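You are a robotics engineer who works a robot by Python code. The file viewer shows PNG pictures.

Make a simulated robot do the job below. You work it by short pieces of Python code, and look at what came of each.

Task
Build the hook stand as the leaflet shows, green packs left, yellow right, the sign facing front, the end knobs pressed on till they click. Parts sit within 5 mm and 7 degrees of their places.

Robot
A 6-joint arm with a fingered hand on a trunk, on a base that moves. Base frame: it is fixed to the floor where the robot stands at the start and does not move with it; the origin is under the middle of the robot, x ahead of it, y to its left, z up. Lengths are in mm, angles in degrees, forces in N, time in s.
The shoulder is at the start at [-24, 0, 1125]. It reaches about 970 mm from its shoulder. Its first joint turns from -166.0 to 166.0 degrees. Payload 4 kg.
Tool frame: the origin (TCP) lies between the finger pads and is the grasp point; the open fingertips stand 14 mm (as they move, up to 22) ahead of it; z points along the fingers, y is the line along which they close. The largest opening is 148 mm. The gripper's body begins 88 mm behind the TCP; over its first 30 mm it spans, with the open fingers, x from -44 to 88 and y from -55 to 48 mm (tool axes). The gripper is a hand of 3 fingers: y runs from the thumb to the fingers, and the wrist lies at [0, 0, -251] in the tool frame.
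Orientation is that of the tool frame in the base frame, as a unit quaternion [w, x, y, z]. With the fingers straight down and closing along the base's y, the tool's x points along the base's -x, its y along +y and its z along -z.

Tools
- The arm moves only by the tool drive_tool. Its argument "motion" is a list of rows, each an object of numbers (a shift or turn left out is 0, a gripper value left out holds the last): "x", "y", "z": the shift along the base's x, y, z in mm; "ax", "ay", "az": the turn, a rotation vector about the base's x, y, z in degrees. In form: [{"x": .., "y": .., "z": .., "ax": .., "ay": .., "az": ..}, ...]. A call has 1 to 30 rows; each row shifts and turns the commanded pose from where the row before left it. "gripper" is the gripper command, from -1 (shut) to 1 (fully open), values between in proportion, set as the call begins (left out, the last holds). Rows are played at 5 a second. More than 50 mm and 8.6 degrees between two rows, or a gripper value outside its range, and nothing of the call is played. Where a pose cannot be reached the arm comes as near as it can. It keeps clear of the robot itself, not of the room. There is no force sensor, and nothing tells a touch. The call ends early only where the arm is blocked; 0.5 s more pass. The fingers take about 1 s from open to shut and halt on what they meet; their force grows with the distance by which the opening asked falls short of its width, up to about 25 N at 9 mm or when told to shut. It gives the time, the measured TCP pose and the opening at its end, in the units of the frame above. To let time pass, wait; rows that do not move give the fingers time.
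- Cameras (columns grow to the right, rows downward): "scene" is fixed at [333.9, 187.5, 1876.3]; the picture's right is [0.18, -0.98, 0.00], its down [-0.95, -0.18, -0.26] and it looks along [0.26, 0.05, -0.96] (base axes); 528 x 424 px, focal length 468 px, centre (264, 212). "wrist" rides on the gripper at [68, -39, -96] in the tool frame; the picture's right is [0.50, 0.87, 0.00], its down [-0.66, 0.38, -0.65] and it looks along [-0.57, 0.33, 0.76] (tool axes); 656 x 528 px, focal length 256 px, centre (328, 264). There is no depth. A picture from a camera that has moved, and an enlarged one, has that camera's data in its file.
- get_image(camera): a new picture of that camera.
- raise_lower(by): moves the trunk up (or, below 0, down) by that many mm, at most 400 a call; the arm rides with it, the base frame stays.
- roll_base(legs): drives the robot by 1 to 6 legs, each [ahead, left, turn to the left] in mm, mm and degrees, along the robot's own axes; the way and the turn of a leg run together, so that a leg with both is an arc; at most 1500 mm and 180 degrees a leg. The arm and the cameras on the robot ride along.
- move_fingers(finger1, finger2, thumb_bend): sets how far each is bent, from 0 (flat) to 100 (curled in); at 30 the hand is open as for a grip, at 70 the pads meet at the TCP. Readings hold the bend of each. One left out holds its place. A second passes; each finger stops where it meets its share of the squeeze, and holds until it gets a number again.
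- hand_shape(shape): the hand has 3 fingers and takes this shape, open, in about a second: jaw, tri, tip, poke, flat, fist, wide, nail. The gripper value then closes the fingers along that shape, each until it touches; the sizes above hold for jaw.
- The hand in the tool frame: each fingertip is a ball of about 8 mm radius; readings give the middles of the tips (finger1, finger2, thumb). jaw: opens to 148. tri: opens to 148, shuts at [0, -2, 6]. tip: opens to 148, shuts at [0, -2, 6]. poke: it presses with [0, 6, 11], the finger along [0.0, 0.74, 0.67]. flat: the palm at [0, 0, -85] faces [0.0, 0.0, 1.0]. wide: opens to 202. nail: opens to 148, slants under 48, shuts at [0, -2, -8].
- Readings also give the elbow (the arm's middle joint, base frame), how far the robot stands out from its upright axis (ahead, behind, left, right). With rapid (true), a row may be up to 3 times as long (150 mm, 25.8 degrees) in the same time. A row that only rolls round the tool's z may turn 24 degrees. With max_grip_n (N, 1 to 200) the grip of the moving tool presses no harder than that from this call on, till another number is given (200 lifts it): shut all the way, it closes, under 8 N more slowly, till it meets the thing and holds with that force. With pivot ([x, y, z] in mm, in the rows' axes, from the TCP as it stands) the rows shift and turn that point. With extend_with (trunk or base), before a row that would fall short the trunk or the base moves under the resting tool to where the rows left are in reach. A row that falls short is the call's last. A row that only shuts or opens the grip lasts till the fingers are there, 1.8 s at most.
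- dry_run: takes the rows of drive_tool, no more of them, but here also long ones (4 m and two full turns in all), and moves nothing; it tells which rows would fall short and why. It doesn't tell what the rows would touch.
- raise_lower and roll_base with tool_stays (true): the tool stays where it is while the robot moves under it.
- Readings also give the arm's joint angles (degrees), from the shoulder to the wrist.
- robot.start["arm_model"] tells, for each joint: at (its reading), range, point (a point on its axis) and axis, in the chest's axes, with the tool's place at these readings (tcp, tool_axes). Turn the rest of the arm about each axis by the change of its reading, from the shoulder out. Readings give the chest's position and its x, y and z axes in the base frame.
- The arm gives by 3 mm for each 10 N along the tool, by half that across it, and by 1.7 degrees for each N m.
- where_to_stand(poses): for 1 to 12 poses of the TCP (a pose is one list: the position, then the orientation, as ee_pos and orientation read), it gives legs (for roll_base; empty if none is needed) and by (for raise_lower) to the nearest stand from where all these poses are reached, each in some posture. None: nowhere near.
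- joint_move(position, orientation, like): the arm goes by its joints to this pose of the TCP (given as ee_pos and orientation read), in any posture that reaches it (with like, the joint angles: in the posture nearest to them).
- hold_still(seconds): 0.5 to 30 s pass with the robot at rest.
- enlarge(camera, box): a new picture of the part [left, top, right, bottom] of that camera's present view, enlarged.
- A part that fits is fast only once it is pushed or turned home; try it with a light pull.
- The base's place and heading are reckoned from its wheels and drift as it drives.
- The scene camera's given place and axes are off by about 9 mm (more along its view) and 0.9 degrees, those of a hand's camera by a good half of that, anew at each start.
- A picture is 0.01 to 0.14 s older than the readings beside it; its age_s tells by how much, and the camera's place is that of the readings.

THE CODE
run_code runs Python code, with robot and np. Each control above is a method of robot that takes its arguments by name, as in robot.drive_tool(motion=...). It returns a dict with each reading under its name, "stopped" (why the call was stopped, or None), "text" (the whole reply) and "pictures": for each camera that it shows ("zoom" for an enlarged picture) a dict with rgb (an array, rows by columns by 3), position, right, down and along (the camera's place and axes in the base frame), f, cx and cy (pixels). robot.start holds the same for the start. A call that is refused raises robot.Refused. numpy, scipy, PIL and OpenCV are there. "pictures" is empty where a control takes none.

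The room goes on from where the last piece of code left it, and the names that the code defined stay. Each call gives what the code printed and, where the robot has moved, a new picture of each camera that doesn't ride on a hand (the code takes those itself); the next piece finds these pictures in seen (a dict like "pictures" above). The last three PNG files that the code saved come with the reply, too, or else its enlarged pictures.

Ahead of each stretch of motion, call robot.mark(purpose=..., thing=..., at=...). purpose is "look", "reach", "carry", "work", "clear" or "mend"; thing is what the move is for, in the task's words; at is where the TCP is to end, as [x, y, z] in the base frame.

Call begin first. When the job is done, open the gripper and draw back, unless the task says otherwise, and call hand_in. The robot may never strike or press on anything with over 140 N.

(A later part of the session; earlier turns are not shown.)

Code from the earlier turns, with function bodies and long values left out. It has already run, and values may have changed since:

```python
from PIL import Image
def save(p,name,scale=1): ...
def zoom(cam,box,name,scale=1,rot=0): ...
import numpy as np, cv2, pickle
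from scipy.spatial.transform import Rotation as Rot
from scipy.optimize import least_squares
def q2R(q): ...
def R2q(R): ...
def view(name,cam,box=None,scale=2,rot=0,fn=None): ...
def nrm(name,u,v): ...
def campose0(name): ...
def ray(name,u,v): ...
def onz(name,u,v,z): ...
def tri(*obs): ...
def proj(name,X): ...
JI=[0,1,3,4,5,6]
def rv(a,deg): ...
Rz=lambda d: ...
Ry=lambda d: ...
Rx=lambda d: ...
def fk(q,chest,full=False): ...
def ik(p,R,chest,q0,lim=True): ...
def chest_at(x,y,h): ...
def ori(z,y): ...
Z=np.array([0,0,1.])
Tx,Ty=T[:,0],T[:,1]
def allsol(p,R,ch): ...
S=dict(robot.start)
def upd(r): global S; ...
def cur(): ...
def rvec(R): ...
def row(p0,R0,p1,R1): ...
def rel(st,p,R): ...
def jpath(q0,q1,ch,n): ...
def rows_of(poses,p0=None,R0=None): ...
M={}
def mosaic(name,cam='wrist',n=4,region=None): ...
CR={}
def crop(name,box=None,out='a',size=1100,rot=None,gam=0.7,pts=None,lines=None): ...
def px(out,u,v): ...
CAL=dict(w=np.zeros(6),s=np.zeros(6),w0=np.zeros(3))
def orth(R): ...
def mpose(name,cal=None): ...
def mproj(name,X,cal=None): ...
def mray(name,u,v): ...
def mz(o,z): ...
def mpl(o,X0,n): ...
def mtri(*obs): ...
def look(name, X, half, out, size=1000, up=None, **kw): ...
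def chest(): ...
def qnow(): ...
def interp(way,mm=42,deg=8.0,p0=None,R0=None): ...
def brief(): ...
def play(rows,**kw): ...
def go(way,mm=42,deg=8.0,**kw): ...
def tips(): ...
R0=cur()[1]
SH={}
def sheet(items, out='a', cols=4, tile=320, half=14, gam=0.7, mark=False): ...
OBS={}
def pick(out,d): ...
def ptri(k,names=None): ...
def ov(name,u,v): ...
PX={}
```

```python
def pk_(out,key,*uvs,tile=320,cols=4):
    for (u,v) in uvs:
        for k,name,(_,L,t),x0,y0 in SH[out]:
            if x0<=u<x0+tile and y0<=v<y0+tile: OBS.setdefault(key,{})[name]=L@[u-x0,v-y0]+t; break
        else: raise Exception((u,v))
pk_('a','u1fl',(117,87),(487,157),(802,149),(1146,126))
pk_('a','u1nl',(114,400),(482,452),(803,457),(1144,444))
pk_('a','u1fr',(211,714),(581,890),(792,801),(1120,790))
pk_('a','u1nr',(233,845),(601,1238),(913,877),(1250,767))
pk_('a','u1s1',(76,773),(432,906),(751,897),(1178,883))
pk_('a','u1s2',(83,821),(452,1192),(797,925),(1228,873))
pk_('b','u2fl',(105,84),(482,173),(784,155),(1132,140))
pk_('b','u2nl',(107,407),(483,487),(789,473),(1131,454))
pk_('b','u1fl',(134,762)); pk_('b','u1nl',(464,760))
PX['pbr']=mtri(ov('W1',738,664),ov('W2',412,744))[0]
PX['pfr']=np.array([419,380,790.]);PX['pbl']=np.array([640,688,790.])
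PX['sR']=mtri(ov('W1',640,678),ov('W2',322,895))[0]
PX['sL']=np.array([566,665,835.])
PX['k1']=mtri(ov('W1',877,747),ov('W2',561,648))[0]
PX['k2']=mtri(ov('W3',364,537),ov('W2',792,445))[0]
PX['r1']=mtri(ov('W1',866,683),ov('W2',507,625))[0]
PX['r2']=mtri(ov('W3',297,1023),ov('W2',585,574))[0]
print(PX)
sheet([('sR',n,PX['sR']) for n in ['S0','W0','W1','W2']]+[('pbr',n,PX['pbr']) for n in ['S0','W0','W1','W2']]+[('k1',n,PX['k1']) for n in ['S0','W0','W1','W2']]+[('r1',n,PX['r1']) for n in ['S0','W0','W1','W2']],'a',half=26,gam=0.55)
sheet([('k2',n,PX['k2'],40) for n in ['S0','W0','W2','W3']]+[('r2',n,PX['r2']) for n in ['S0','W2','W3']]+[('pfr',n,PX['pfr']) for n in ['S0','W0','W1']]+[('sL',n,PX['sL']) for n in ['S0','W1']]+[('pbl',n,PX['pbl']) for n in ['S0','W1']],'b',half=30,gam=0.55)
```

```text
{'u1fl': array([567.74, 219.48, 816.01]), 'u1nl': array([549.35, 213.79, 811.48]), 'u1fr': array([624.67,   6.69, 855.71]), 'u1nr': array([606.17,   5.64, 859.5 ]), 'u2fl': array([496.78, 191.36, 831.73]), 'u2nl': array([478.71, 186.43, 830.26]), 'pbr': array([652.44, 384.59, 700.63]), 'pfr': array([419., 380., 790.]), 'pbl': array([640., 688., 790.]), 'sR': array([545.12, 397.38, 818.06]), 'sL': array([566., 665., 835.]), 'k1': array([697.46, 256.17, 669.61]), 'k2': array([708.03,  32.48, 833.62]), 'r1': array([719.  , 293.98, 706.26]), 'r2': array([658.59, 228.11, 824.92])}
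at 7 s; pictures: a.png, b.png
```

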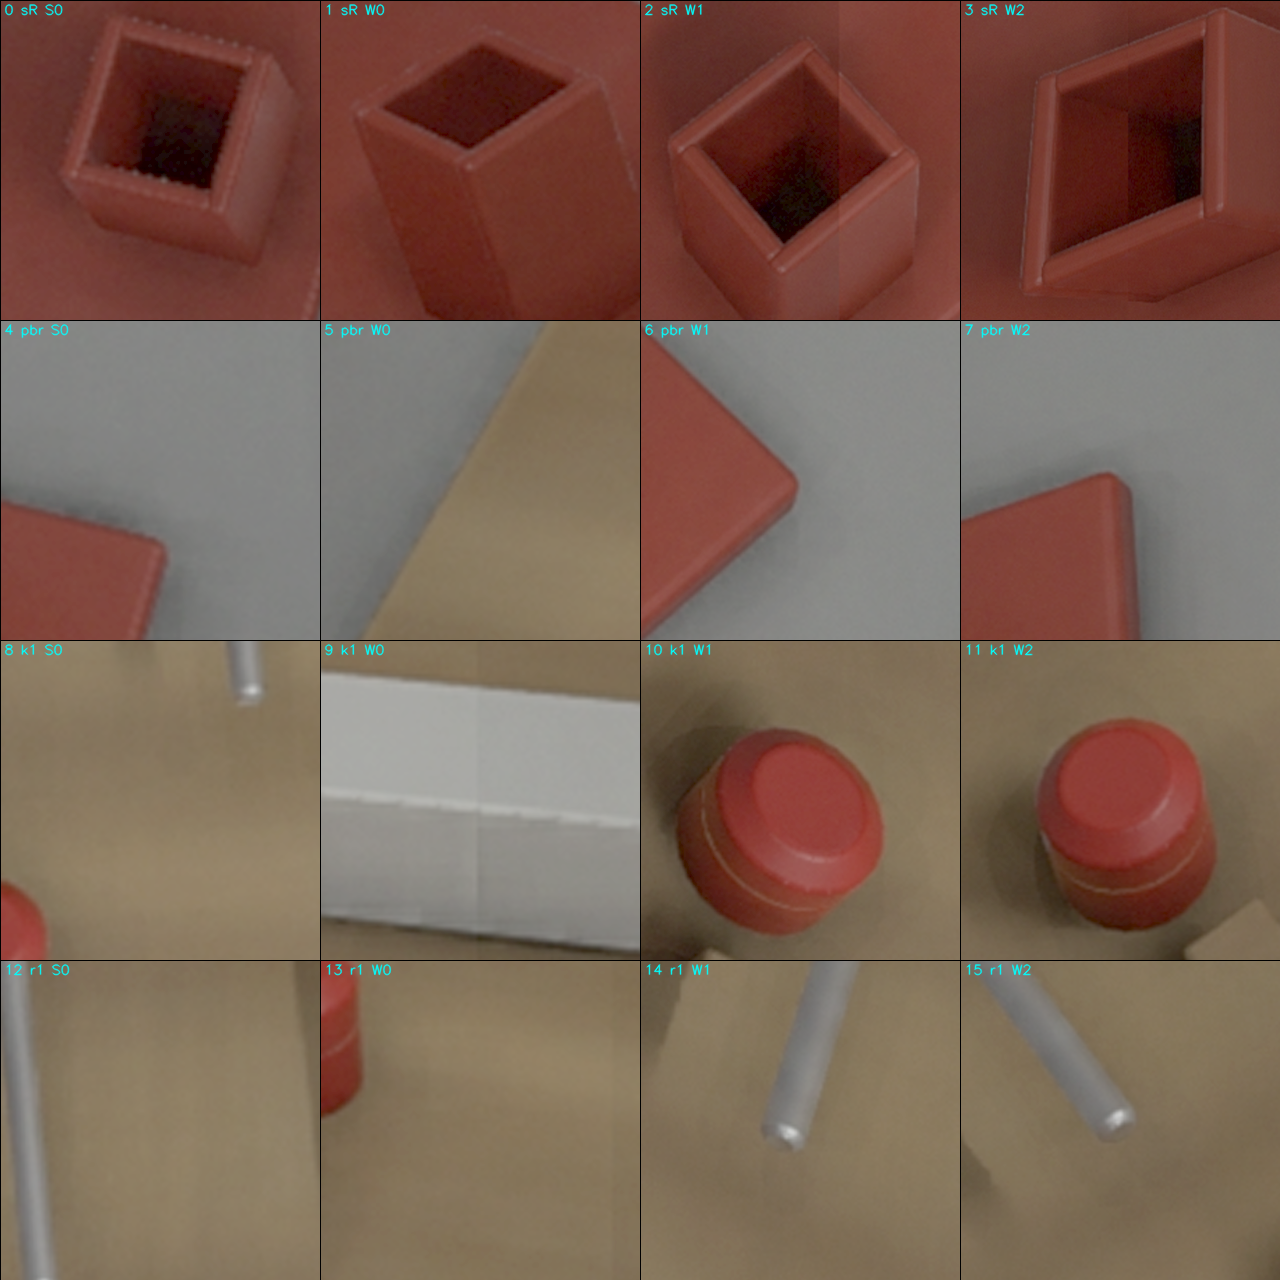

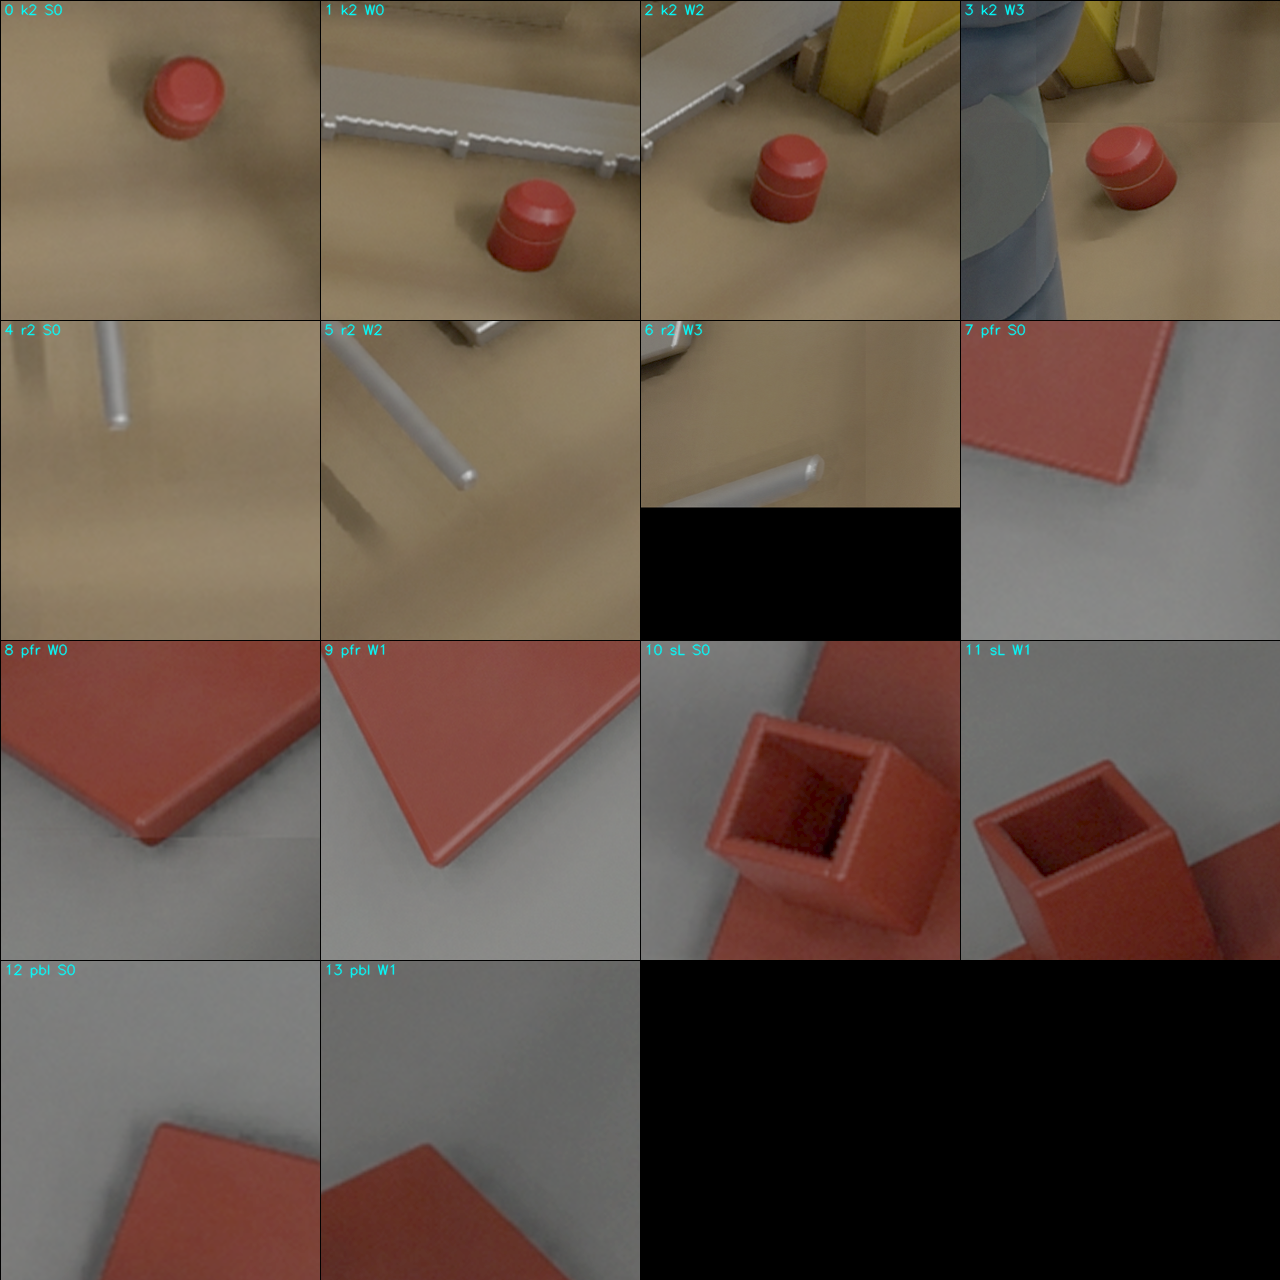

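```python
pk_('a','sRbl',(124,35),(487,43),(805,61),(1057,88))
pk_('a','sRbr',(250,62),(569,87),(888,156),(1203,38))
pk_('a','sRfr',(211,188),(465,147),(785,245),(1201,195))
pk_('a','sRfl',(85,162),(383,109),(694,146),(1050,256))
pk_('b','sLbl',(765,730),(1101,778)); pk_('b','sLbr',(870,756),(1151,826)); pk_('b','sLfr',(831,858),(1046,875)); pk_('b','sLfl',(728,836),(997,826))
pk_('a','k1',(807,799),(1115,779)); pk_('b','k2',(192,86),(539,195),(794,149),(1118,146))
pk_('a','r1',(786,1139),(1118,1123),(250,693)); pk_('b','r2',(119,421),(469,478),(815,467))
pk_('a','pbr',(162,545),(795,484),(1113,475)); pk_('b','pfr',(1123,481),(144,826),(437,860)); pk_('b','pbl',(161,1125),(429,1145))
XP={}
def BA(pv=(0.3,0.04),verbose=True,sig=1.2,extra=None):
    global CAL
    keys=[k for k in OBS if len(OBS[k])>=2]
    views=sorted({n for k in keys for n in OBS[k] if M[n]['cam']=='wrist'})
    X0=np.array([XP[k] if k in XP else ptri(k)[0] for k in keys])
    x0=np.r_[CAL['w'],CAL['s'],CAL['w0'],np.concatenate([CAL.get(v,np.zeros(6)) for v in views]),X0.ravel()]
    names=sorted({n for k in keys for n in OBS[k]})
    idx={n:[i for i,k in enumerate(keys) if n in OBS[k]] for n in names}
    uv={n:np.array([OBS[keys[i]][n] for i in idx[n]]) for n in names}
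    def un(x):
        c=dict(w=x[:6],s=x[6:12],w0=x[12:15])
        for i,v in enumerate(views): c[v]=x[15+6*i:21+6*i]
        return c,x[15+6*len(views):].reshape(-1,3)
    def f(x):
        c,X=un(x); r=[((mproj(n,X[idx[n]],c)-uv[n])/(sig if M[n]['cam']=='wrist' else 0.6)).ravel() for n in names]
        r+=[c['w'][:3]/5,c['w'][3:]/0.6,c['s'][:3]/12,c['s'][3:]/1.0,c['w0']/[6,6,0.6]]
        r+=[np.r_[c[v][:3]/pv[0],c[v][3:]/pv[1]] for v in views]
        if extra: r.append(np.asarray(extra(dict(zip(keys,X)))))
        return np.concatenate(r)
    s=least_squares(f,x0,loss='soft_l1',f_scale=2,x_scale='jac')
    CAL,X=un(s.x); XP.update(dict(zip(keys,X)))
    cov=np.linalg.inv(s.jac.T@s.jac); sd=np.sqrt(np.diag(cov))
    if verbose:
        print('cost',s.cost,'n',len(s.fun)-len(s.x)); print('w',CAL['w'],'sd',sd[:6]); print('s',CAL['s'],'sd',sd[6:12]); print('w0',CAL['w0'])
        for v in views: print(v,CAL[v])
        if verbose==True:
          for i,k in enumerate(keys): print(k,X[i],'sd',sd[15+6*len(views)+3*i:][:3],{n:round(float(np.linalg.norm(mproj(n,X[i])-q)),1) for n,q in OBS[k].items()})
BA()
```

```text
cost 341.78918981558996 n 87
w [-0.23 -6.01 -3.33 -0.36 -0.    0.14] sd [0.78 3.57 4.06 0.11 0.23 0.26]
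s [ 11.16  15.65 -10.37   0.17  -0.38  -0.04] sd [5.74 6.41 6.54 0.33 0.3  0.32]
w0 [-0.48  1.65  0.21]
W0 [-0.    0.    0.05 -0.   -0.01  0.  ]
W1 [-0.02 -0.03  0.13  0.01  0.   -0.05]
W2 [ 0.05  0.01 -0.33 -0.01  0.01  0.09]
W3 [-0.02  0.03  0.11 -0.   -0.01 -0.02]
u1fl [564.51 221.02 816.21] sd [0.72 0.64 5.88] {'S0': 0.2, 'W0': 0.9, 'W2': 1.3, 'W3': 0.8, 'W1': 1.5}
u1nl [546.07 215.29 815.89] sd [0.61 0.55 5.88] {'S0': 0.5, 'W0': 0.2, 'W2': 0.7, 'W3': 0.8, 'W1': 0.8}
u1fr [632.39  -9.67 836.56] sd [1.79 1.7  5.74] {'S0': 0.4, 'W0': 0.5, 'W2': 0.2, 'W3': 0.7}
u1nr [613.71 -15.15 836.32] sd [1.74 1.67 5.73] {'S0': 0.4, 'W0': 0.2, 'W2': 1.0, 'W3': 0.4}
u1s1 [620.71   7.69 834.73] sd [1.67 1.58 5.74] {'S0': 0.1, 'W0': 0.1, 'W2': 0.7, 'W3': 0.7}
u1s2 [613.72   5.77 835.02] sd [1.65 1.57 5.74] {'S0': 0.2, 'W0': 0.1, 'W2': 1.1, 'W3': 0.5}
u2fl [493.97 194.16 826.65] sd [0.41 0.41 5.83] {'S0': 0.1, 'W0': 0.6, 'W2': 0.6, 'W3': 0.5}
u2nl [475.6  188.64 825.94] sd [0.39 0.4  5.82] {'S0': 0.6, 'W0': 0.8, 'W2': 0.3, 'W3': 0.6}
sRbl [548.2  398.97 837.09] sd [1.22 1.25 5.94] {'S0': 0.5, 'W0': 1.0, 'W1': 1.2, 'W2': 1.9}
sRbr [546.53 378.31 836.98] sd [1.13 1.14 5.95] {'S0': 1.6, 'W0': 1.6, 'W1': 1.0, 'W2': 0.4}
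sRfr [524.96 378.89 838.88] sd [1.05 1.09 5.93] {'S0': 0.8, 'W0': 1.3, 'W1': 0.9, 'W2': 0.6}
sRfl [526.51 400.17 836.81] sd [1.15 1.22 5.95] {'S0': 0.5, 'W0': 1.3, 'W1': 1.7, 'W2': 1.0}
sLbl [565.99 674.63 832.33] sd [2.8  3.33 6.23] {'S0': 0.3, 'W1': 0.8}
sLbr [564.24 652.19 835.05] sd [2.66 3.12 6.19] {'S0': 0.0, 'W1': 0.1}
sLfr [543.53 653.8  834.74] sd [2.62 3.1  6.19] {'S0': 0.1, 'W1': 0.2}
sLfl [544.47 675.24 832.63] sd [2.75 3.29 6.22] {'S0': 0.1, 'W1': 0.2}
k1 [622.95 262.4  804.87] sd [ 6.74  1.25 13.64] {'W1': 0.1, 'W2': 0.1}
k2 [724.55  17.4  814.88] sd [2.13 1.94 5.81] {'S0': 0.4, 'W0': 1.0, 'W2': 0.6, 'W3': 0.8}
r1 [656.55 289.51 795.01] sd [1.89 1.26 6.41] {'W1': 0.8, 'W2': 5.3, 'S0': 93.6}
r2 [658.5  231.64 819.96] sd [1.46 1.15 6.  ] {'S0': 0.6, 'W2': 0.9, 'W3': 0.2}
pbr [606.02 361.5  792.16] sd [1.72 1.38 6.6 ] {'S0': 0.6, 'W1': 0.0, 'W2': 1.0}
pfr [405.57 373.03 795.49] sd [0.98 1.02 6.09] {'S0': 0.8, 'W0': 0.7, 'W1': 1.0}
pbl [626.76 685.21 791.34] sd [3.15 3.8  6.58] {'S0': 0.0, 'W1': 0.1}
at 7 s; pictures: none, as the robot has not moved
```

```python
del OBS['r1']['S0']; XP.pop('r1'); XP.pop('k1')
BA(verbose=2)
def toolpose(name):
    s=M[name]['S']; return np.array(s['ee_pos'],float),q2R(s['orientation'])
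for n in ['W0','W1','W2','W3']:
    p,R=toolpose(n); print(n,R.T@(M[n]['pos']-p),(R.T@M[n]['R']).round(4).T.ravel().round(4).tolist())
def ball(name,C,r=8,n=24):
    p,_=mpose(name); d=C-p; d/=np.linalg.norm(d); a=np.cross(d,[0.3,0.5,1]); a/=np.linalg.norm(a); b=np.cross(d,a)
    c=[C+r*(a*np.cos(t)+b*np.sin(t)) for t in np.linspace(0,2*np.pi,n+1)]
    return list(zip(c[:-1],c[1:]))
def tipsof(name):
    p,R=toolpose(name); return p+np.array(M[name]['S']['fingertips'])@R.T
tp=tipsof('W3')
ims=[look('W3',t,24,'a',500,lines=ball('W3',t),pts=[t]) for t in tp]
Image.fromarray(np.hstack([i[:499,:499] for i in ims])).save('a.png')
```

```text
cost 25.3076626134231 n 85
w [-0.49 -6.5  -3.55 -0.44  0.08  0.12] sd [0.79 3.61 4.11 0.11 0.23 0.26]
s [ 2.82  8.65 -9.24 -0.2   0.04 -0.15] sd [5.65 6.26 6.55 0.33 0.3  0.32]
w0 [-0.34  1.77  0.18]
W0 [-0.    0.    0.05 -0.   -0.01  0.  ]
W1 [-0.03 -0.05  0.15  0.01  0.01 -0.04]
W2 [ 0.08  0.02 -0.32 -0.    0.01  0.08]
W3 [-0.04  0.03  0.08  0.   -0.   -0.02]
W0 [ 66.8 -40.  -95.4] [0.4991, 0.8666, 0.001, -0.6555, 0.3783, -0.6537, -0.5668, 0.3255, 0.7568]
W1 [ 66.46 -40.14 -95.1 ] [0.4997, 0.8662, 0.0008, -0.6554, 0.3787, -0.6535, -0.5664, 0.326, 0.7568]
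W2 [ 67.42 -39.27 -95.83] [0.4975, 0.8676, -0.001, -0.6564, 0.3756, -0.6543, -0.5673, 0.3261, 0.7563]
W3 [ 68.2  -39.44 -95.59] [0.4999, 0.8661, 0.0004, -0.6551, 0.3784, -0.6539, -0.5665, 0.3266, 0.7565]
at 7 s; pictures: a.png
```

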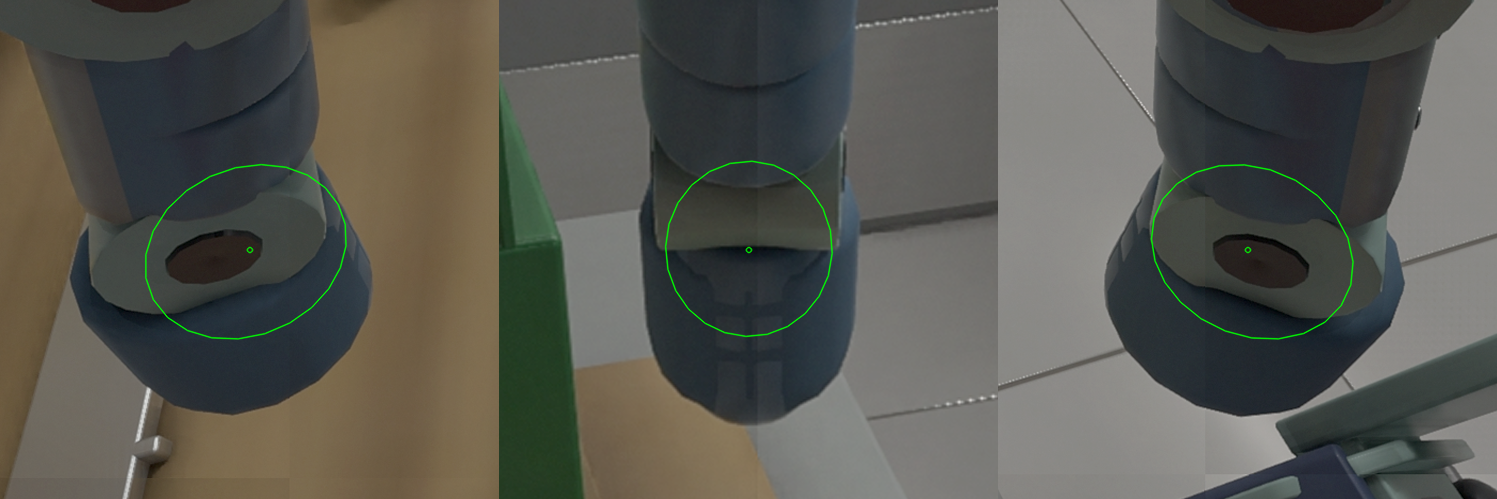

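```python
ZPRI=[-10,2.0]
def mproj(name,X,cal=None):
    cal=cal or CAL; m=M[name]; p,R=mpose(name,cal); c=(np.asarray(X,float)-p)@R; f=m['f']*(1+cal.get('f',[0,0])[m['cam']=='scene']/100)
    return np.stack([m['cx']+f*c[...,0]/c[...,2],m['cy']+f*c[...,1]/c[...,2]],-1)
def mray(name,u,v):
    m=M[name]; p,R=mpose(name); f=m['f']*(1+CAL.get('f',[0,0])[m['cam']=='scene']/100); d=R@[(u-m['cx'])/f,(v-m['cy'])/f,1]; return p,d/np.linalg.norm(d)
def BA(pv=(0.4,0.06),verbose=True,sig=1.0,extra=None,fs=0.01,show=None):
    global CAL
    keys=[k for k in OBS if len(OBS[k])>=2]
    views=sorted({n for k in keys for n in OBS[k] if M[n]['cam']=='wrist'})
    X0=np.array([XP[k] if k in XP else ptri(k)[0] for k in keys])
    x0=np.r_[CAL['w'],CAL['s'],CAL['w0'],CAL.get('f',[0,0]),np.concatenate([CAL.get(v,np.zeros(6)) for v in views]),X0.ravel()]
    names=sorted({n for k in keys for n in OBS[k]})
    idx={n:[i for i,k in enumerate(keys) if n in OBS[k]] for n in names}
    uv={n:np.array([OBS[keys[i]][n] for i in idx[n]]) for n in names}
    def un(x):
        c=dict(w=x[:6],s=x[6:12],w0=x[12:15],f=x[15:17])
        for i,v in enumerate(views): c[v]=x[17+6*i:23+6*i]
        return c,x[17+6*len(views):].reshape(-1,3)
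    def f(x):
        c,X=un(x); r=[((mproj(n,X[idx[n]],c)-uv[n])/(sig if M[n]['cam']=='wrist' else 0.5)).ravel() for n in names]
        r+=[c['w'][:3]/[5,5,10],c['w'][3:]/0.6,c['s'][:3]/[9,9,20],c['s'][3:]/1.0,c['w0']/[6,6,0.6],c['f']/fs,[(c['w'][:3]@[0,-.654,.757]-ZPRI[0])/ZPRI[1]]]
        r+=[np.r_[c[v][:3]/pv[0],c[v][3:]/pv[1]] for v in views]
        if extra: r.append(np.asarray(extra(dict(zip(keys,X)))))
        return np.concatenate(r)
    s=least_squares(f,x0,loss='soft_l1',f_scale=2,x_scale='jac')
    CAL,X=un(s.x); XP.update(dict(zip(keys,X)))
    cov=np.linalg.inv(s.jac.T@s.jac); sd=np.sqrt(np.diag(cov))
    if verbose:
        print('cost',round(s.cost,1),'n',len(s.fun)-len(s.x)); print('w',CAL['w'],'sd',sd[:6]); print('s',CAL['s'],'sd',sd[6:12]); print('w0',CAL['w0'],'f',CAL['f'],sd[15:17])
        for v in views: print(v,CAL[v])
        if verbose is True:
          for i,k in enumerate(keys):
            if show is None or any(k.startswith(a) for a in show): print(k,X[i],'sd',sd[17+6*len(views)+3*i:][:3],{n:round(float(np.linalg.norm(mproj(n,X[i])-q)),1) for n,q in OBS[k].items()})
BA(fs=2,verbose=2); BA()
e1=(XP['u1fr']+XP['u1nr'])/2-(XP['u1fl']+XP['u1nl'])/2; print(np.linalg.norm(e1),np.degrees(np.arctan2(e1[1],e1[0])),np.degrees(np.arcsin(e1[2]/np.linalg.norm(e1))))
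ims=[look('W3',t,24,'a',500,lines=ball('W3',t),pts=[t]) for t in tp]
Image.fromarray(np.hstack([i[:499,:499] for i in ims])).save('a.png')
X=mz(ov('W3',642,462),828)
sheet([('u2r',n,X) for n in ['S0','W0','W3']],'b',half=22)
```

```text
Traceback (most recent call last):
  File "code18", line 36, in <module>
    BA(fs=2,verbose=2); BA()
    ~~^^^^^^^^^^^^^^^^
  File "code18", line 27, in BA
    s=least_squares(f,x0,loss='soft_l1',f_scale=2,x_scale='jac')
  File "code18", line 22, in f
    c,X=un(x); r=[((mproj(n,X[idx[n]],c)-uv[n])/(sig if M[n]['cam']=='wrist' else 0.5)).ravel() for n in names]
                    ~~~~~^^^^^^^^^^^^^^^
  File "code18", line 5, in mproj
    return np.stack([m['cx']+f*c[...,0]/c[...,2],m['cy']+f*c[...,1]/c[...,2]],-1)
                             ~^~~~~~~~~
ValueError: operands could not be broadcast together with shapes (1,2) (21,)
at 7 s; pictures: none, as the robot has not moved
```

```python
def fof(name,cal): m=M[name]; return m['f']*(1+cal.get('f',[0,0])[int(m['cam']=='scene')]/100)
def mproj(name,X,cal=None):
    cal=cal or CAL; m=M[name]; p,R=mpose(name,cal); c=(np.asarray(X,float)-p)@R; f=fof(name,cal)
    return np.stack([m['cx']+f*c[...,0]/c[...,2],m['cy']+f*c[...,1]/c[...,2]],-1)
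def mray(name,u,v):
    m=M[name]; p,R=mpose(name); f=fof(name,CAL); d=R@[(u-m['cx'])/f,(v-m['cy'])/f,1]; return p,d/np.linalg.norm(d)
BA(fs=2,verbose=2); BA()
e1=(XP['u1fr']+XP['u1nr'])/2-(XP['u1fl']+XP['u1nl'])/2; print(np.linalg.norm(e1),np.degrees(np.arctan2(e1[1],e1[0])),np.degrees(np.arcsin(e1[2]/np.linalg.norm(e1))))
ims=[look('W3',t,24,'a',500,lines=ball('W3',t),pts=[t]) for t in tp]
Image.fromarray(np.hstack([i[:499,:499] for i in ims])).save('a.png')
X=mz(ov('W3',642,462),835)
sheet([('u2r',n,X) for n in ['S0','W0','W3']],'b',half=22)
```

```text
cost 30.4 n 86
w [ -0.52   0.87 -11.85  -0.41   0.08   0.13] sd [0.83 1.45 1.62 0.12 0.26 0.29]
s [  2.83   6.14 -15.28  -0.18   0.04  -0.14] sd [ 4.73  5.13 15.1   0.27  0.26  0.36]
w0 [-0.45  1.97  0.17] f [-0.03 -0.43] [0.27 1.39]
W0 [-0.    0.01  0.06 -0.01 -0.02  0.  ]
W1 [-0.04 -0.04  0.22  0.02  0.02 -0.06]
W2 [ 0.1  -0.01 -0.4  -0.01  0.01  0.12]
W3 [-0.05  0.05  0.08  0.   -0.01 -0.03]
cost 30.5 n 86
w [ -0.53   0.8  -11.87  -0.42   0.08   0.13] sd [0.83 1.38 1.55 0.11 0.26 0.28]
s [  2.93   6.04 -19.48  -0.19   0.04  -0.14] sd [4.74 5.14 5.92 0.27 0.26 0.36]
w0 [-0.38  2.02  0.18] f [-0. -0.] [0.01 0.01]
W0 [-0.    0.01  0.06 -0.01 -0.02  0.  ]
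W1 [-0.04 -0.04  0.22  0.02  0.02 -0.06]
W2 [ 0.11 -0.01 -0.4  -0.01  0.01  0.12]
W3 [-0.05  0.05  0.08  0.   -0.01 -0.03]
u1fl [564.3  221.2  827.66] sd [0.84 0.74 2.86] {'S0': 0.3, 'W0': 0.9, 'W2': 1.0, 'W3': 0.9, 'W1': 1.2}
u1nl [545.91 215.46 827.3 ] sd [0.72 0.65 2.85] {'S0': 0.4, 'W0': 0.3, 'W2': 0.5, 'W3': 0.7, 'W1': 0.4}
u1fr [632.61  -9.4  847.65] sd [2.01 1.96 2.61] {'S0': 0.4, 'W0': 0.5, 'W2': 0.3, 'W3': 0.4}
u1nr [613.93 -14.91 847.38] sd [1.95 1.94 2.61] {'S0': 0.4, 'W0': 0.2, 'W2': 0.8, 'W3': 0.5}
u1s1 [620.89   7.96 845.84] sd [1.87 1.83 2.62] {'S0': 0.1, 'W0': 0.1, 'W2': 0.3, 'W3': 0.4}
u1s2 [613.9    6.04 846.12] sd [1.85 1.82 2.62] {'S0': 0.3, 'W0': 0.2, 'W2': 0.7, 'W3': 0.2}
u2fl [493.97 194.36 838.01] sd [0.49 0.49 2.75] {'S0': 0.0, 'W0': 0.6, 'W2': 0.7, 'W3': 0.5}
u2nl [475.64 188.83 837.27] sd [0.46 0.48 2.74] {'S0': 0.7, 'W0': 0.7, 'W2': 0.2, 'W3': 0.6}
sRbl [547.59 398.57 849.2 ] sd [1.35 1.43 2.93] {'S0': 0.5, 'W0': 1.1, 'W1': 0.9, 'W2': 1.8}
sRbr [545.98 378.05 848.95] sd [1.25 1.3  2.94] {'S0': 1.7, 'W0': 1.5, 'W1': 0.9, 'W2': 0.5}
sRfr [524.5  378.62 850.79] sd [1.17 1.24 2.91] {'S0': 1.0, 'W0': 1.3, 'W1': 0.9, 'W2': 0.8}
sRfl [526.   399.78 848.84] sd [1.29 1.39 2.93] {'S0': 0.3, 'W0': 1.3, 'W1': 1.6, 'W2': 0.7}
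sLbl [564.37 670.91 846.8 ] sd [3.08 3.52 3.37] {'S0': 0.2, 'W1': 0.7}
sLbr [562.71 648.83 849.35] sd [2.93 3.32 3.31] {'S0': 0.1, 'W1': 0.2}
sLfr [542.2  650.52 848.96] sd [2.89 3.31 3.31] {'S0': 0.1, 'W1': 0.3}
sLfl [543.07 671.61 847.01] sd [3.03 3.49 3.35] {'S0': 0.0, 'W1': 0.1}
k1 [620.56 262.81 820.14] sd [ 5.7   1.27 10.66] {'W1': 0.2, 'W2': 0.2}
k2 [724.61  17.7  826.08] sd [2.39 2.21 2.75] {'S0': 0.4, 'W0': 1.0, 'W2': 0.8, 'W3': 0.6}
r1 [636.44 289.49 838.32] sd [5.18 1.29 8.39] {'W1': 0.1, 'W2': 0.1}
r2 [657.93 231.88 831.78] sd [1.58 1.3  3.01] {'S0': 0.3, 'W2': 0.3, 'W3': 0.1}
pbr [604.51 360.81 806.16] sd [1.7  1.48 3.81] {'S0': 0.2, 'W1': 0.5, 'W2': 0.6}
pfr [405.45 372.72 807.43] sd [1.11 1.18 3.21] {'S0': 0.9, 'W0': 0.6, 'W1': 1.0}
pbl [624.06 680.39 807.18] sd [3.37 3.84 3.84] {'S0': 0.0, 'W1': 0.2}
241.19213451351845 -73.52556507098471 4.765705999214513
at 7 s; pictures: a.png, b.png
```

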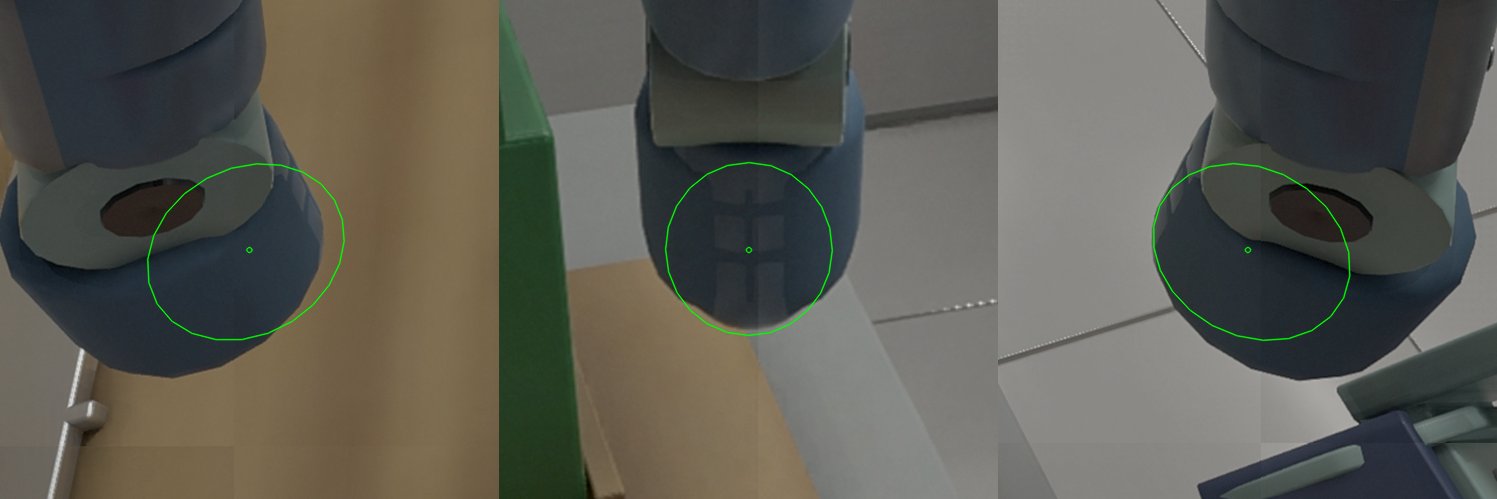

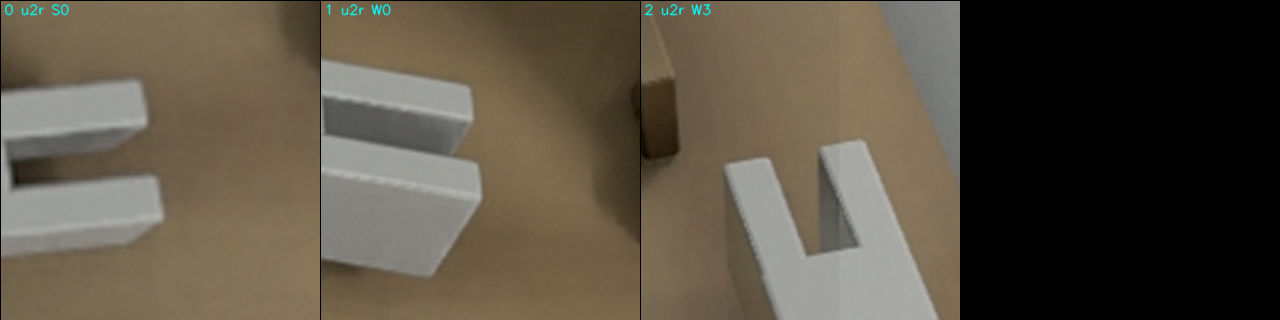

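```python
pk_('b','u2fr',(141,80),(470,87),(725,165)); pk_('b','u2nr',(163,218),(481,198),(863,141))
BA(show=['u2'])
def unit(v): v=np.asarray(v,float); return v/np.linalg.norm(v)
def upright(n):
    L=(XP[n+'fl']+XP[n+'nl'])/2; Rr=(XP[n+'fr']+XP[n+'nr'])/2; a=unit(Rr-L); w=unit(np.cross(Z,a)); up=np.cross(a,w)
    return L-10*up,a,w,up,np.linalg.norm(Rr-L)
B,a,w,up,Lu=upright('u2'); print(B,a,w,up,Lu)
Rg=np.array([a,-w,-up]).T; print(Rg,np.linalg.det(Rg))
pg=B+170*a-6*w+7*up; print(pg)
Rc=cur()[1]
way=[([538,85,935],Rz(-68)@Rc),(pg+[0,0,50],Rg)]
print(robot.dry_run(motion=rows_of(interp(way)))['text'])
robot.mark(purpose='reach',thing='upright',at=pg.round().tolist())
r=go(way,gripper=0.03); print(S['fingertips'],S['bend'])
mosaic('W4'); crop('W4',None,'a',1300);
```

```text
cost 30.9 n 92
w [ -0.65   0.91 -11.77  -0.39   0.08   0.14] sd [0.8  1.37 1.55 0.1  0.26 0.28]
s [  3.22   5.54 -18.73  -0.22   0.02  -0.12] sd [4.6  4.85 5.75 0.26 0.25 0.36]
w0 [-0.09  2.17  0.19] f [-0. -0.] [0.01 0.01]
W0 [-0.    0.01  0.08 -0.01 -0.02  0.  ]
W1 [-0.05 -0.05  0.22  0.02  0.02 -0.07]
W2 [ 0.12 -0.   -0.4  -0.01  0.01  0.12]
W3 [-0.06  0.05  0.06  0.01 -0.01 -0.03]
u2fl [493.94 194.37 838.24] sd [0.49 0.49 2.73] {'S0': 0.1, 'W0': 0.6, 'W2': 0.7, 'W3': 0.5}
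u2nl [475.63 188.85 837.5 ] sd [0.46 0.48 2.71] {'S0': 0.7, 'W0': 0.7, 'W2': 0.2, 'W3': 0.6}
u2fr [562.72 -36.6  837.8 ] sd [1.89 1.9  2.63] {'S0': 0.2, 'W0': 0.4, 'W3': 0.3}
u2nr [544.21 -41.91 837.81] sd [1.87 1.9  2.63] {'S0': 0.2, 'W0': 0.3, 'W3': 0.2}
[484.79 191.61 827.87] [ 0.29 -0.96 -0.  ] [ 0.96  0.29 -0.  ] [ 0. -0.  1.] 240.8635636880841
[[ 0.29 -0.96 -0.  ]
 [-0.96 -0.29  0.  ]
 [-0.    0.   -1.  ]] 1.0
[527.51  26.96 834.82]
every row is in reach
fingertips at the last pose, as now bent (base frame): [[509.0, -51.0, 879.0], [469.0, 85.0, 879.0], [607.0, 52.0, 878.0]]
t 11.0 p [527.8  28.6 885.3] z [-0.006, 0.005, -1.0] y [-0.959, -0.284, 0.005] gap 76.3 q [ 41.4  23.6 125.8  11.8  25.7 127.9] stop None
[[40.9, 22.6, 6.0], [-40.2, 23.1, 5.9], [0.2, -46.2, 6.3]] [50.0, 50.0, 49.0]
at 11 s; pictures: scene, a.png
```

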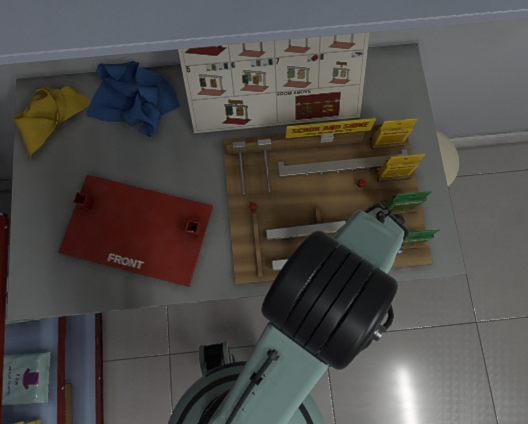

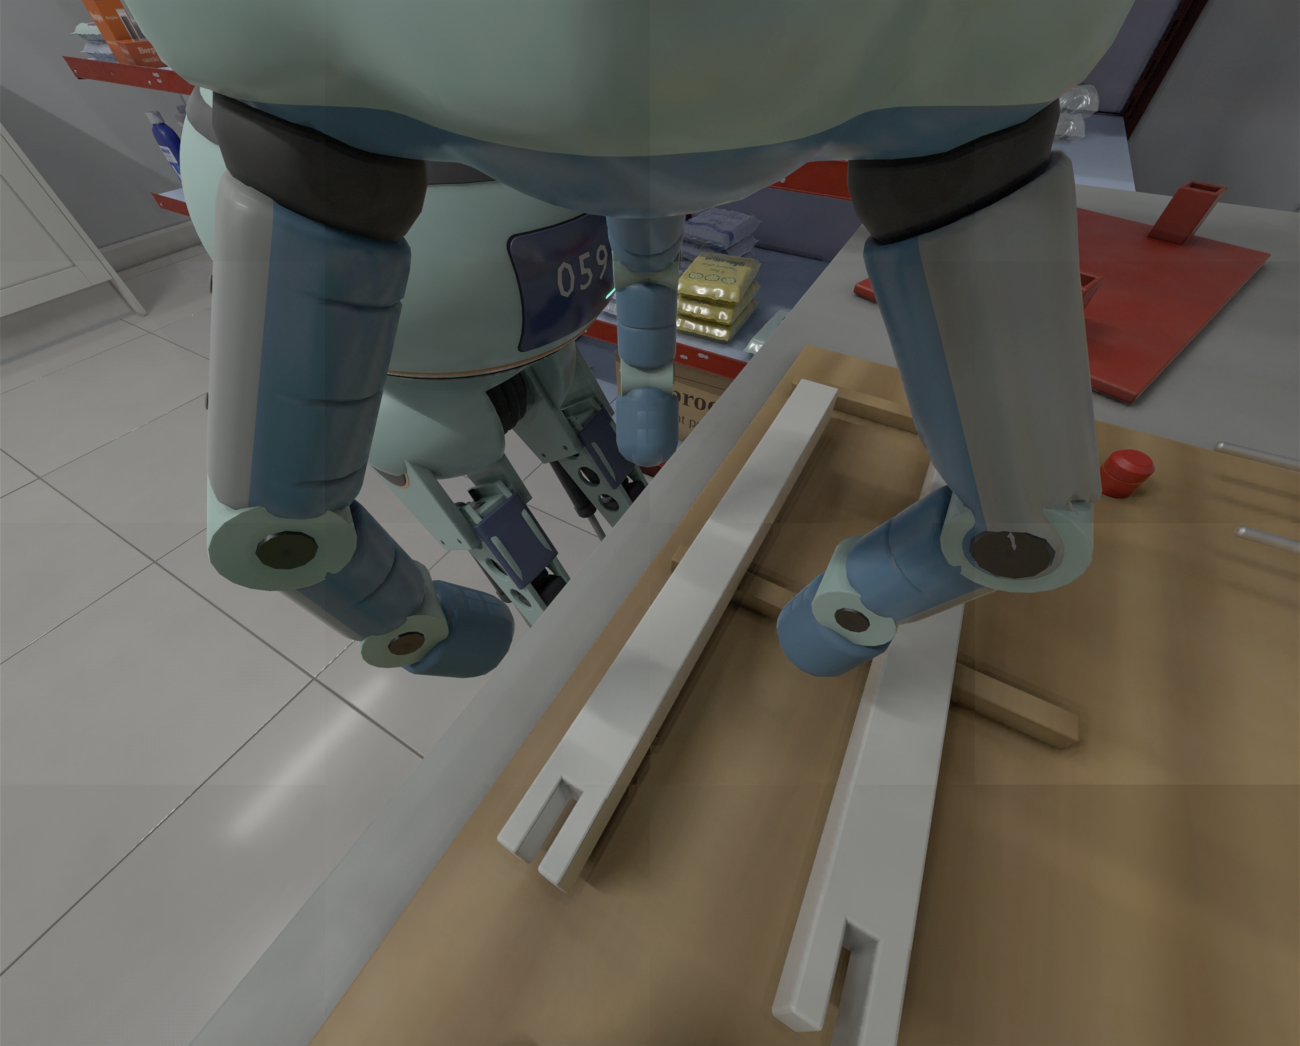

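```python
ks=['u2fl','u2nl','u2fr','u2nr','u1s1','u1s2','u1nr','k1','r1','r2','pbr','pbl','sLfr']
sheet([(k,'W4',XP[k]) for k in ks]+[('k1','S0',XP['k1']),('k1','W0',XP['k1']),('r1','S0',XP['r1'])],'a',half=18,mark=True)
def fplane(name,o,which,off):
    p,R=toolpose(name); az={0:30,1:150,2:270}[which]; e=R@[np.cos(np.radians(az)),np.sin(np.radians(az)),0]; n=np.cross(R[:,2],e)
    if (mpose(name)[0]-p)@n<0: n=-n
    X=mpl(o,p+off*n,n); return np.array([(X-p)@e,(X-p)@R[:,2]])
for nm,pts in dict(W4=[(0,287,549,10),(0,405,643,8),(2,1012,553,10),(2,848,620,8),(0,315,170,12),(2,960,170,12)],W3=[(0,258,549,10),(0,290,683,8),(2,1021,553,10),(2,1000,685,8)]).items():
    for wch,u,v,off in pts: print(nm,wch,fplane(nm,ov(nm,u,v),wch,off))
```

```text
W4 0 [ 65.03 -47.69]
W4 0 [ 60.72 -12.21]
W4 2 [ 66.52 -47.17]
W4 2 [ 52.23 -13.41]
W4 0 [ 41.48 -91.15]
W4 2 [ 41.11 -90.92]
W3 0 [ 67.31 -50.28]
W3 0 [ 79.54 -16.61]
W3 2 [ 66.75 -48.55]
W3 2 [ 79.63 -15.06]
at 11 s; pictures: a.png
```

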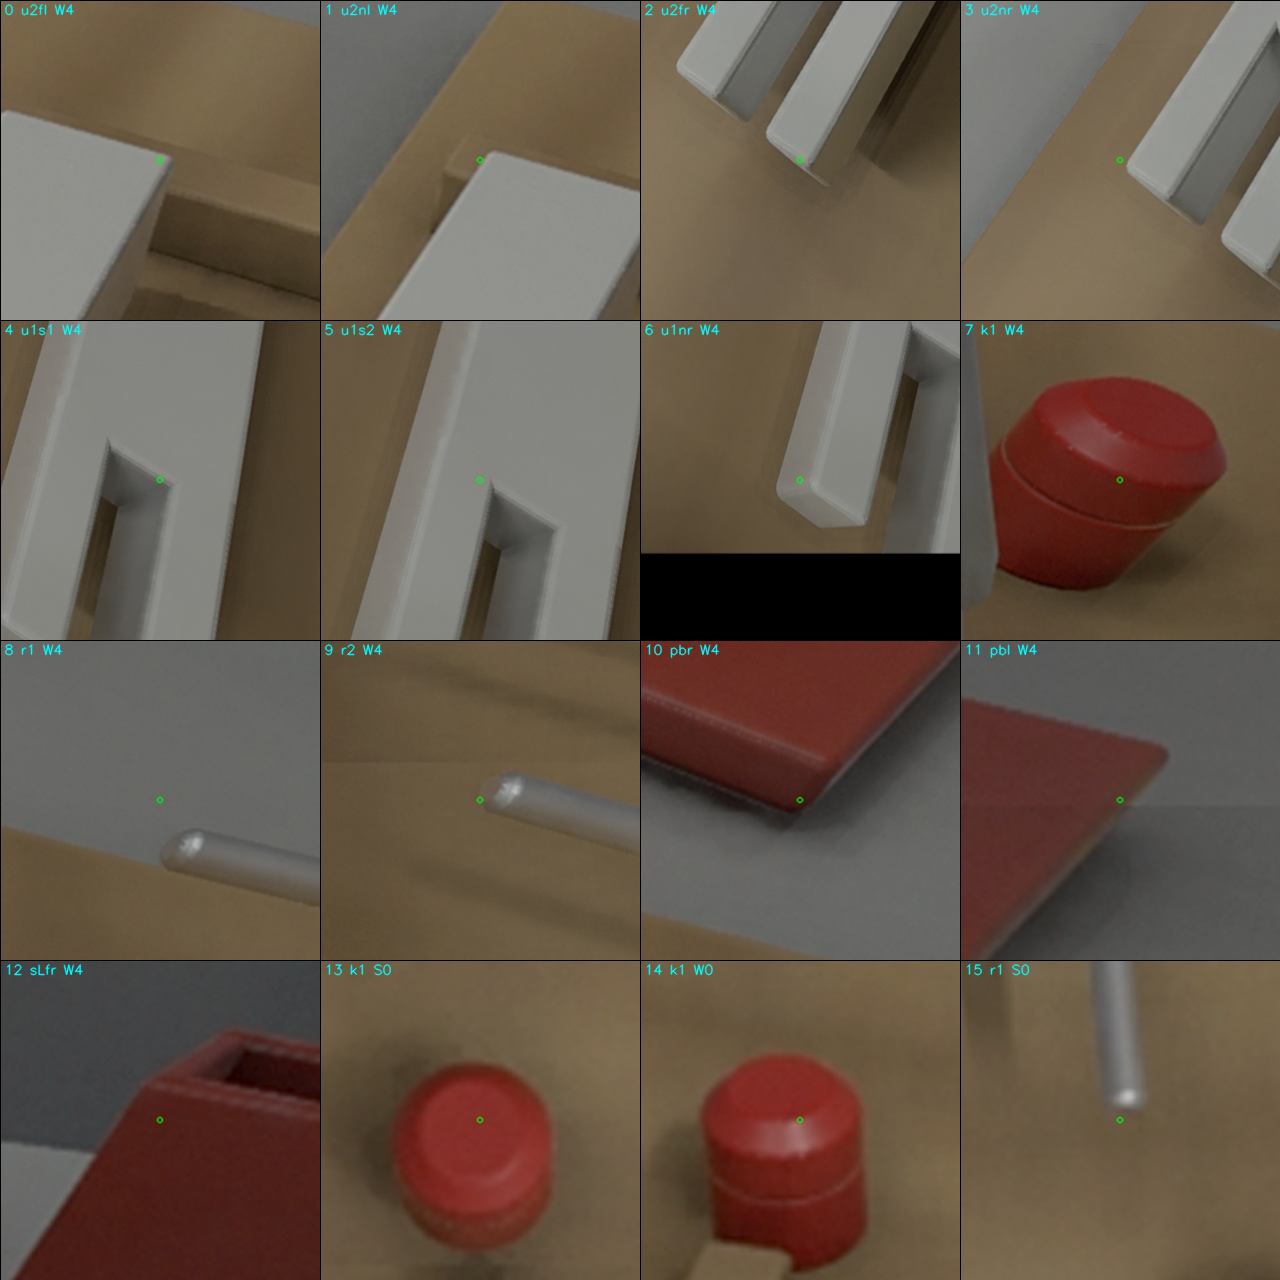

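```python
pk_('a','u2fl',(172,158)); pk_('a','u2nl',(492,151)); pk_('a','u2fr',(808,166)); pk_('a','u2nr',(1127,165))
pk_('a','u1s1',(174,484)); pk_('a','u1s2',(491,481)); pk_('a','u1nr',(811,482)); pk_('a','k1',(1142,411),(470,1127),(781,1086))
pk_('a','r1',(180,851),(1127,1100)); pk_('a','r2',(497,794)); pk_('a','pbr',(832,764)); pk_('a','pbl',(1165,752))
BA()
B,a,w,up,Lu=upright('u2'); print(B,a,w,up,Lu)
Rg=np.array([a,-w,-up]).T
pg=B+170*a-6*w+7*up; print(pg)
```

```text
cost 43.9 n 122
w [ -1.1    0.68 -11.88  -0.41   0.31   0.04] sd [0.46 1.31 1.51 0.07 0.12 0.12]
s [  0.33   1.28 -17.76  -0.44   0.14  -0.34] sd [3.65 4.11 2.88 0.22 0.19 0.15]
w0 [0.99 1.44 0.2 ] f [0. 0.] [0.01 0.01]
W0 [ 0.    0.01  0.16 -0.01 -0.03  0.  ]
W1 [-0.09 -0.23  0.59  0.03 -0.   -0.08]
W2 [ 0.19 -0.09 -0.28 -0.02  0.01  0.11]
W3 [ 0.06  0.19 -0.07  0.02 -0.   -0.01]
W4 [-0.15  0.12 -0.32 -0.05  0.    0.  ]
u1fl [564.21 221.59 828.35] sd [0.37 0.34 2.13] {'S0': 0.3, 'W0': 1.0, 'W2': 0.8, 'W3': 0.8, 'W1': 1.3}
u1nl [545.9  215.79 827.97] sd [0.34 0.32 2.11] {'S0': 0.5, 'W0': 0.2, 'W2': 0.4, 'W3': 0.8, 'W1': 0.5}
u1fr [633.37  -8.44 847.82] sd [0.63 0.63 2.07] {'S0': 0.3, 'W0': 0.5, 'W2': 0.3, 'W3': 0.3}
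u1nr [614.7  -13.92 847.66] sd [0.57 0.56 2.04] {'S0': 0.5, 'W0': 0.3, 'W2': 0.9, 'W3': 0.4, 'W4': 0.1}
u1s1 [621.79   8.95 846.12] sd [0.53 0.53 2.04] {'S0': 0.4, 'W0': 0.4, 'W2': 0.9, 'W3': 0.5, 'W4': 0.7}
u1s2 [614.54   7.03 846.46] sd [0.53 0.53 2.04] {'S0': 0.3, 'W0': 0.4, 'W2': 0.7, 'W3': 0.4, 'W4': 0.1}
u2fl [494.21 194.53 838.25] sd [0.31 0.31 2.05] {'S0': 0.2, 'W0': 0.4, 'W2': 0.8, 'W3': 0.8, 'W4': 0.5}
u2nl [475.91 189.   838.07] sd [0.32 0.32 2.05] {'S0': 0.8, 'W0': 0.3, 'W2': 0.4, 'W3': 1.3, 'W4': 0.7}
sRbl [546.92 398.48 850.15] sd [0.77 0.74 2.23] {'S0': 0.5, 'W0': 1.1, 'W1': 0.8, 'W2': 1.8}
sRbr [545.43 378.05 849.77] sd [0.75 0.7  2.26] {'S0': 1.7, 'W0': 1.7, 'W1': 0.8, 'W2': 0.5}
sRfr [524.   378.56 851.56] sd [0.7  0.67 2.21] {'S0': 0.9, 'W0': 1.5, 'W1': 0.9, 'W2': 0.8}
sRfl [525.4  399.64 849.72] sd [0.75 0.74 2.21] {'S0': 0.3, 'W0': 1.0, 'W1': 1.5, 'W2': 0.7}
sLbl [562.25 668.88 849.31] sd [1.5  1.72 2.42] {'S0': 0.2, 'W1': 0.7}
sLbr [560.72 647.01 851.74] sd [1.43 1.61 2.4 ] {'S0': 0.1, 'W1': 0.2}
sLfr [540.33 648.67 851.33] sd [1.42 1.62 2.39] {'S0': 0.1, 'W1': 0.4}
sLfl [541.1  669.58 849.49] sd [1.48 1.71 2.41] {'S0': 0.0, 'W1': 0.0}
k1 [616.76 263.62 827.26] sd [0.49 0.47 2.06] {'W1': 0.7, 'W2': 0.4, 'W4': 1.7, 'S0': 1.0, 'W0': 1.0}
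k2 [725.06  18.99 826.43] sd [0.79 0.76 2.12] {'S0': 0.5, 'W0': 1.2, 'W2': 0.9, 'W3': 0.3}
r1 [640.2  290.25 832.51] sd [0.57 0.54 2.06] {'W1': 0.8, 'W2': 0.7, 'W4': 0.0, 'S0': 0.1}
r2 [657.56 232.62 832.21] sd [0.49 0.5  2.05] {'S0': 0.1, 'W2': 0.9, 'W3': 0.3, 'W4': 0.7}
pbr [602.78 360.37 810.17] sd [0.69 0.64 2.11] {'S0': 0.0, 'W1': 1.2, 'W2': 1.1, 'W4': 1.4}
pfr [405.11 372.3  808.35] sd [0.73 0.74 2.25] {'S0': 0.9, 'W0': 0.6, 'W1': 1.1}
pbl [621.21 677.58 811.25] sd [1.53 1.77 2.28] {'S0': 0.4, 'W1': 0.9, 'W4': 1.0}
u2fr [563.93 -36.36 837.53] sd [0.59 0.57 2.05] {'S0': 0.4, 'W0': 0.4, 'W3': 0.4, 'W4': 0.3}
u2nr [545.4  -41.7  837.61] sd [0.6  0.57 2.05] {'S0': 0.3, 'W0': 0.3, 'W3': 0.4, 'W4': 0.3}
[485.06 191.79 828.16] [ 0.29 -0.96 -0.  ] [ 0.96  0.29 -0.  ] [ 0. -0.  1.] 241.05926548139882
[528.4   27.28 834.74]
at 11 s; pictures: none, as the robot has not moved
```

```python
go([(pg,Rg)],mm=25)
r=upd(robot.drive_tool(motion=[{}],gripper=-1)); brief(); print(S['fingertips'],S['bend'])
mosaic('W5'); crop('W5',None,'a',1300);
```

```text
t 12.0 p [529.3  27.4 833.9] z [0.003, -0.002, -1.0] y [-0.957, -0.29, -0.002] gap 76.3 q [ 40.7  31.1 125.7  15.9  17.9 123.9] stop None
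t 14.5 p [529.2  27.3 834.2] z [0.003, -0.002, -1.0] y [-0.958, -0.287, -0.002] gap 27.2 q [ 40.7  31.  125.8  16.   17.9 123.9] stop None
[[15.2, 10.6, 5.6], [-16.0, 9.9, 4.7], [0.5, -23.7, 6.3]] [65.0, 64.0, 62.0]
at 14 s; pictures: scene, a.png
```

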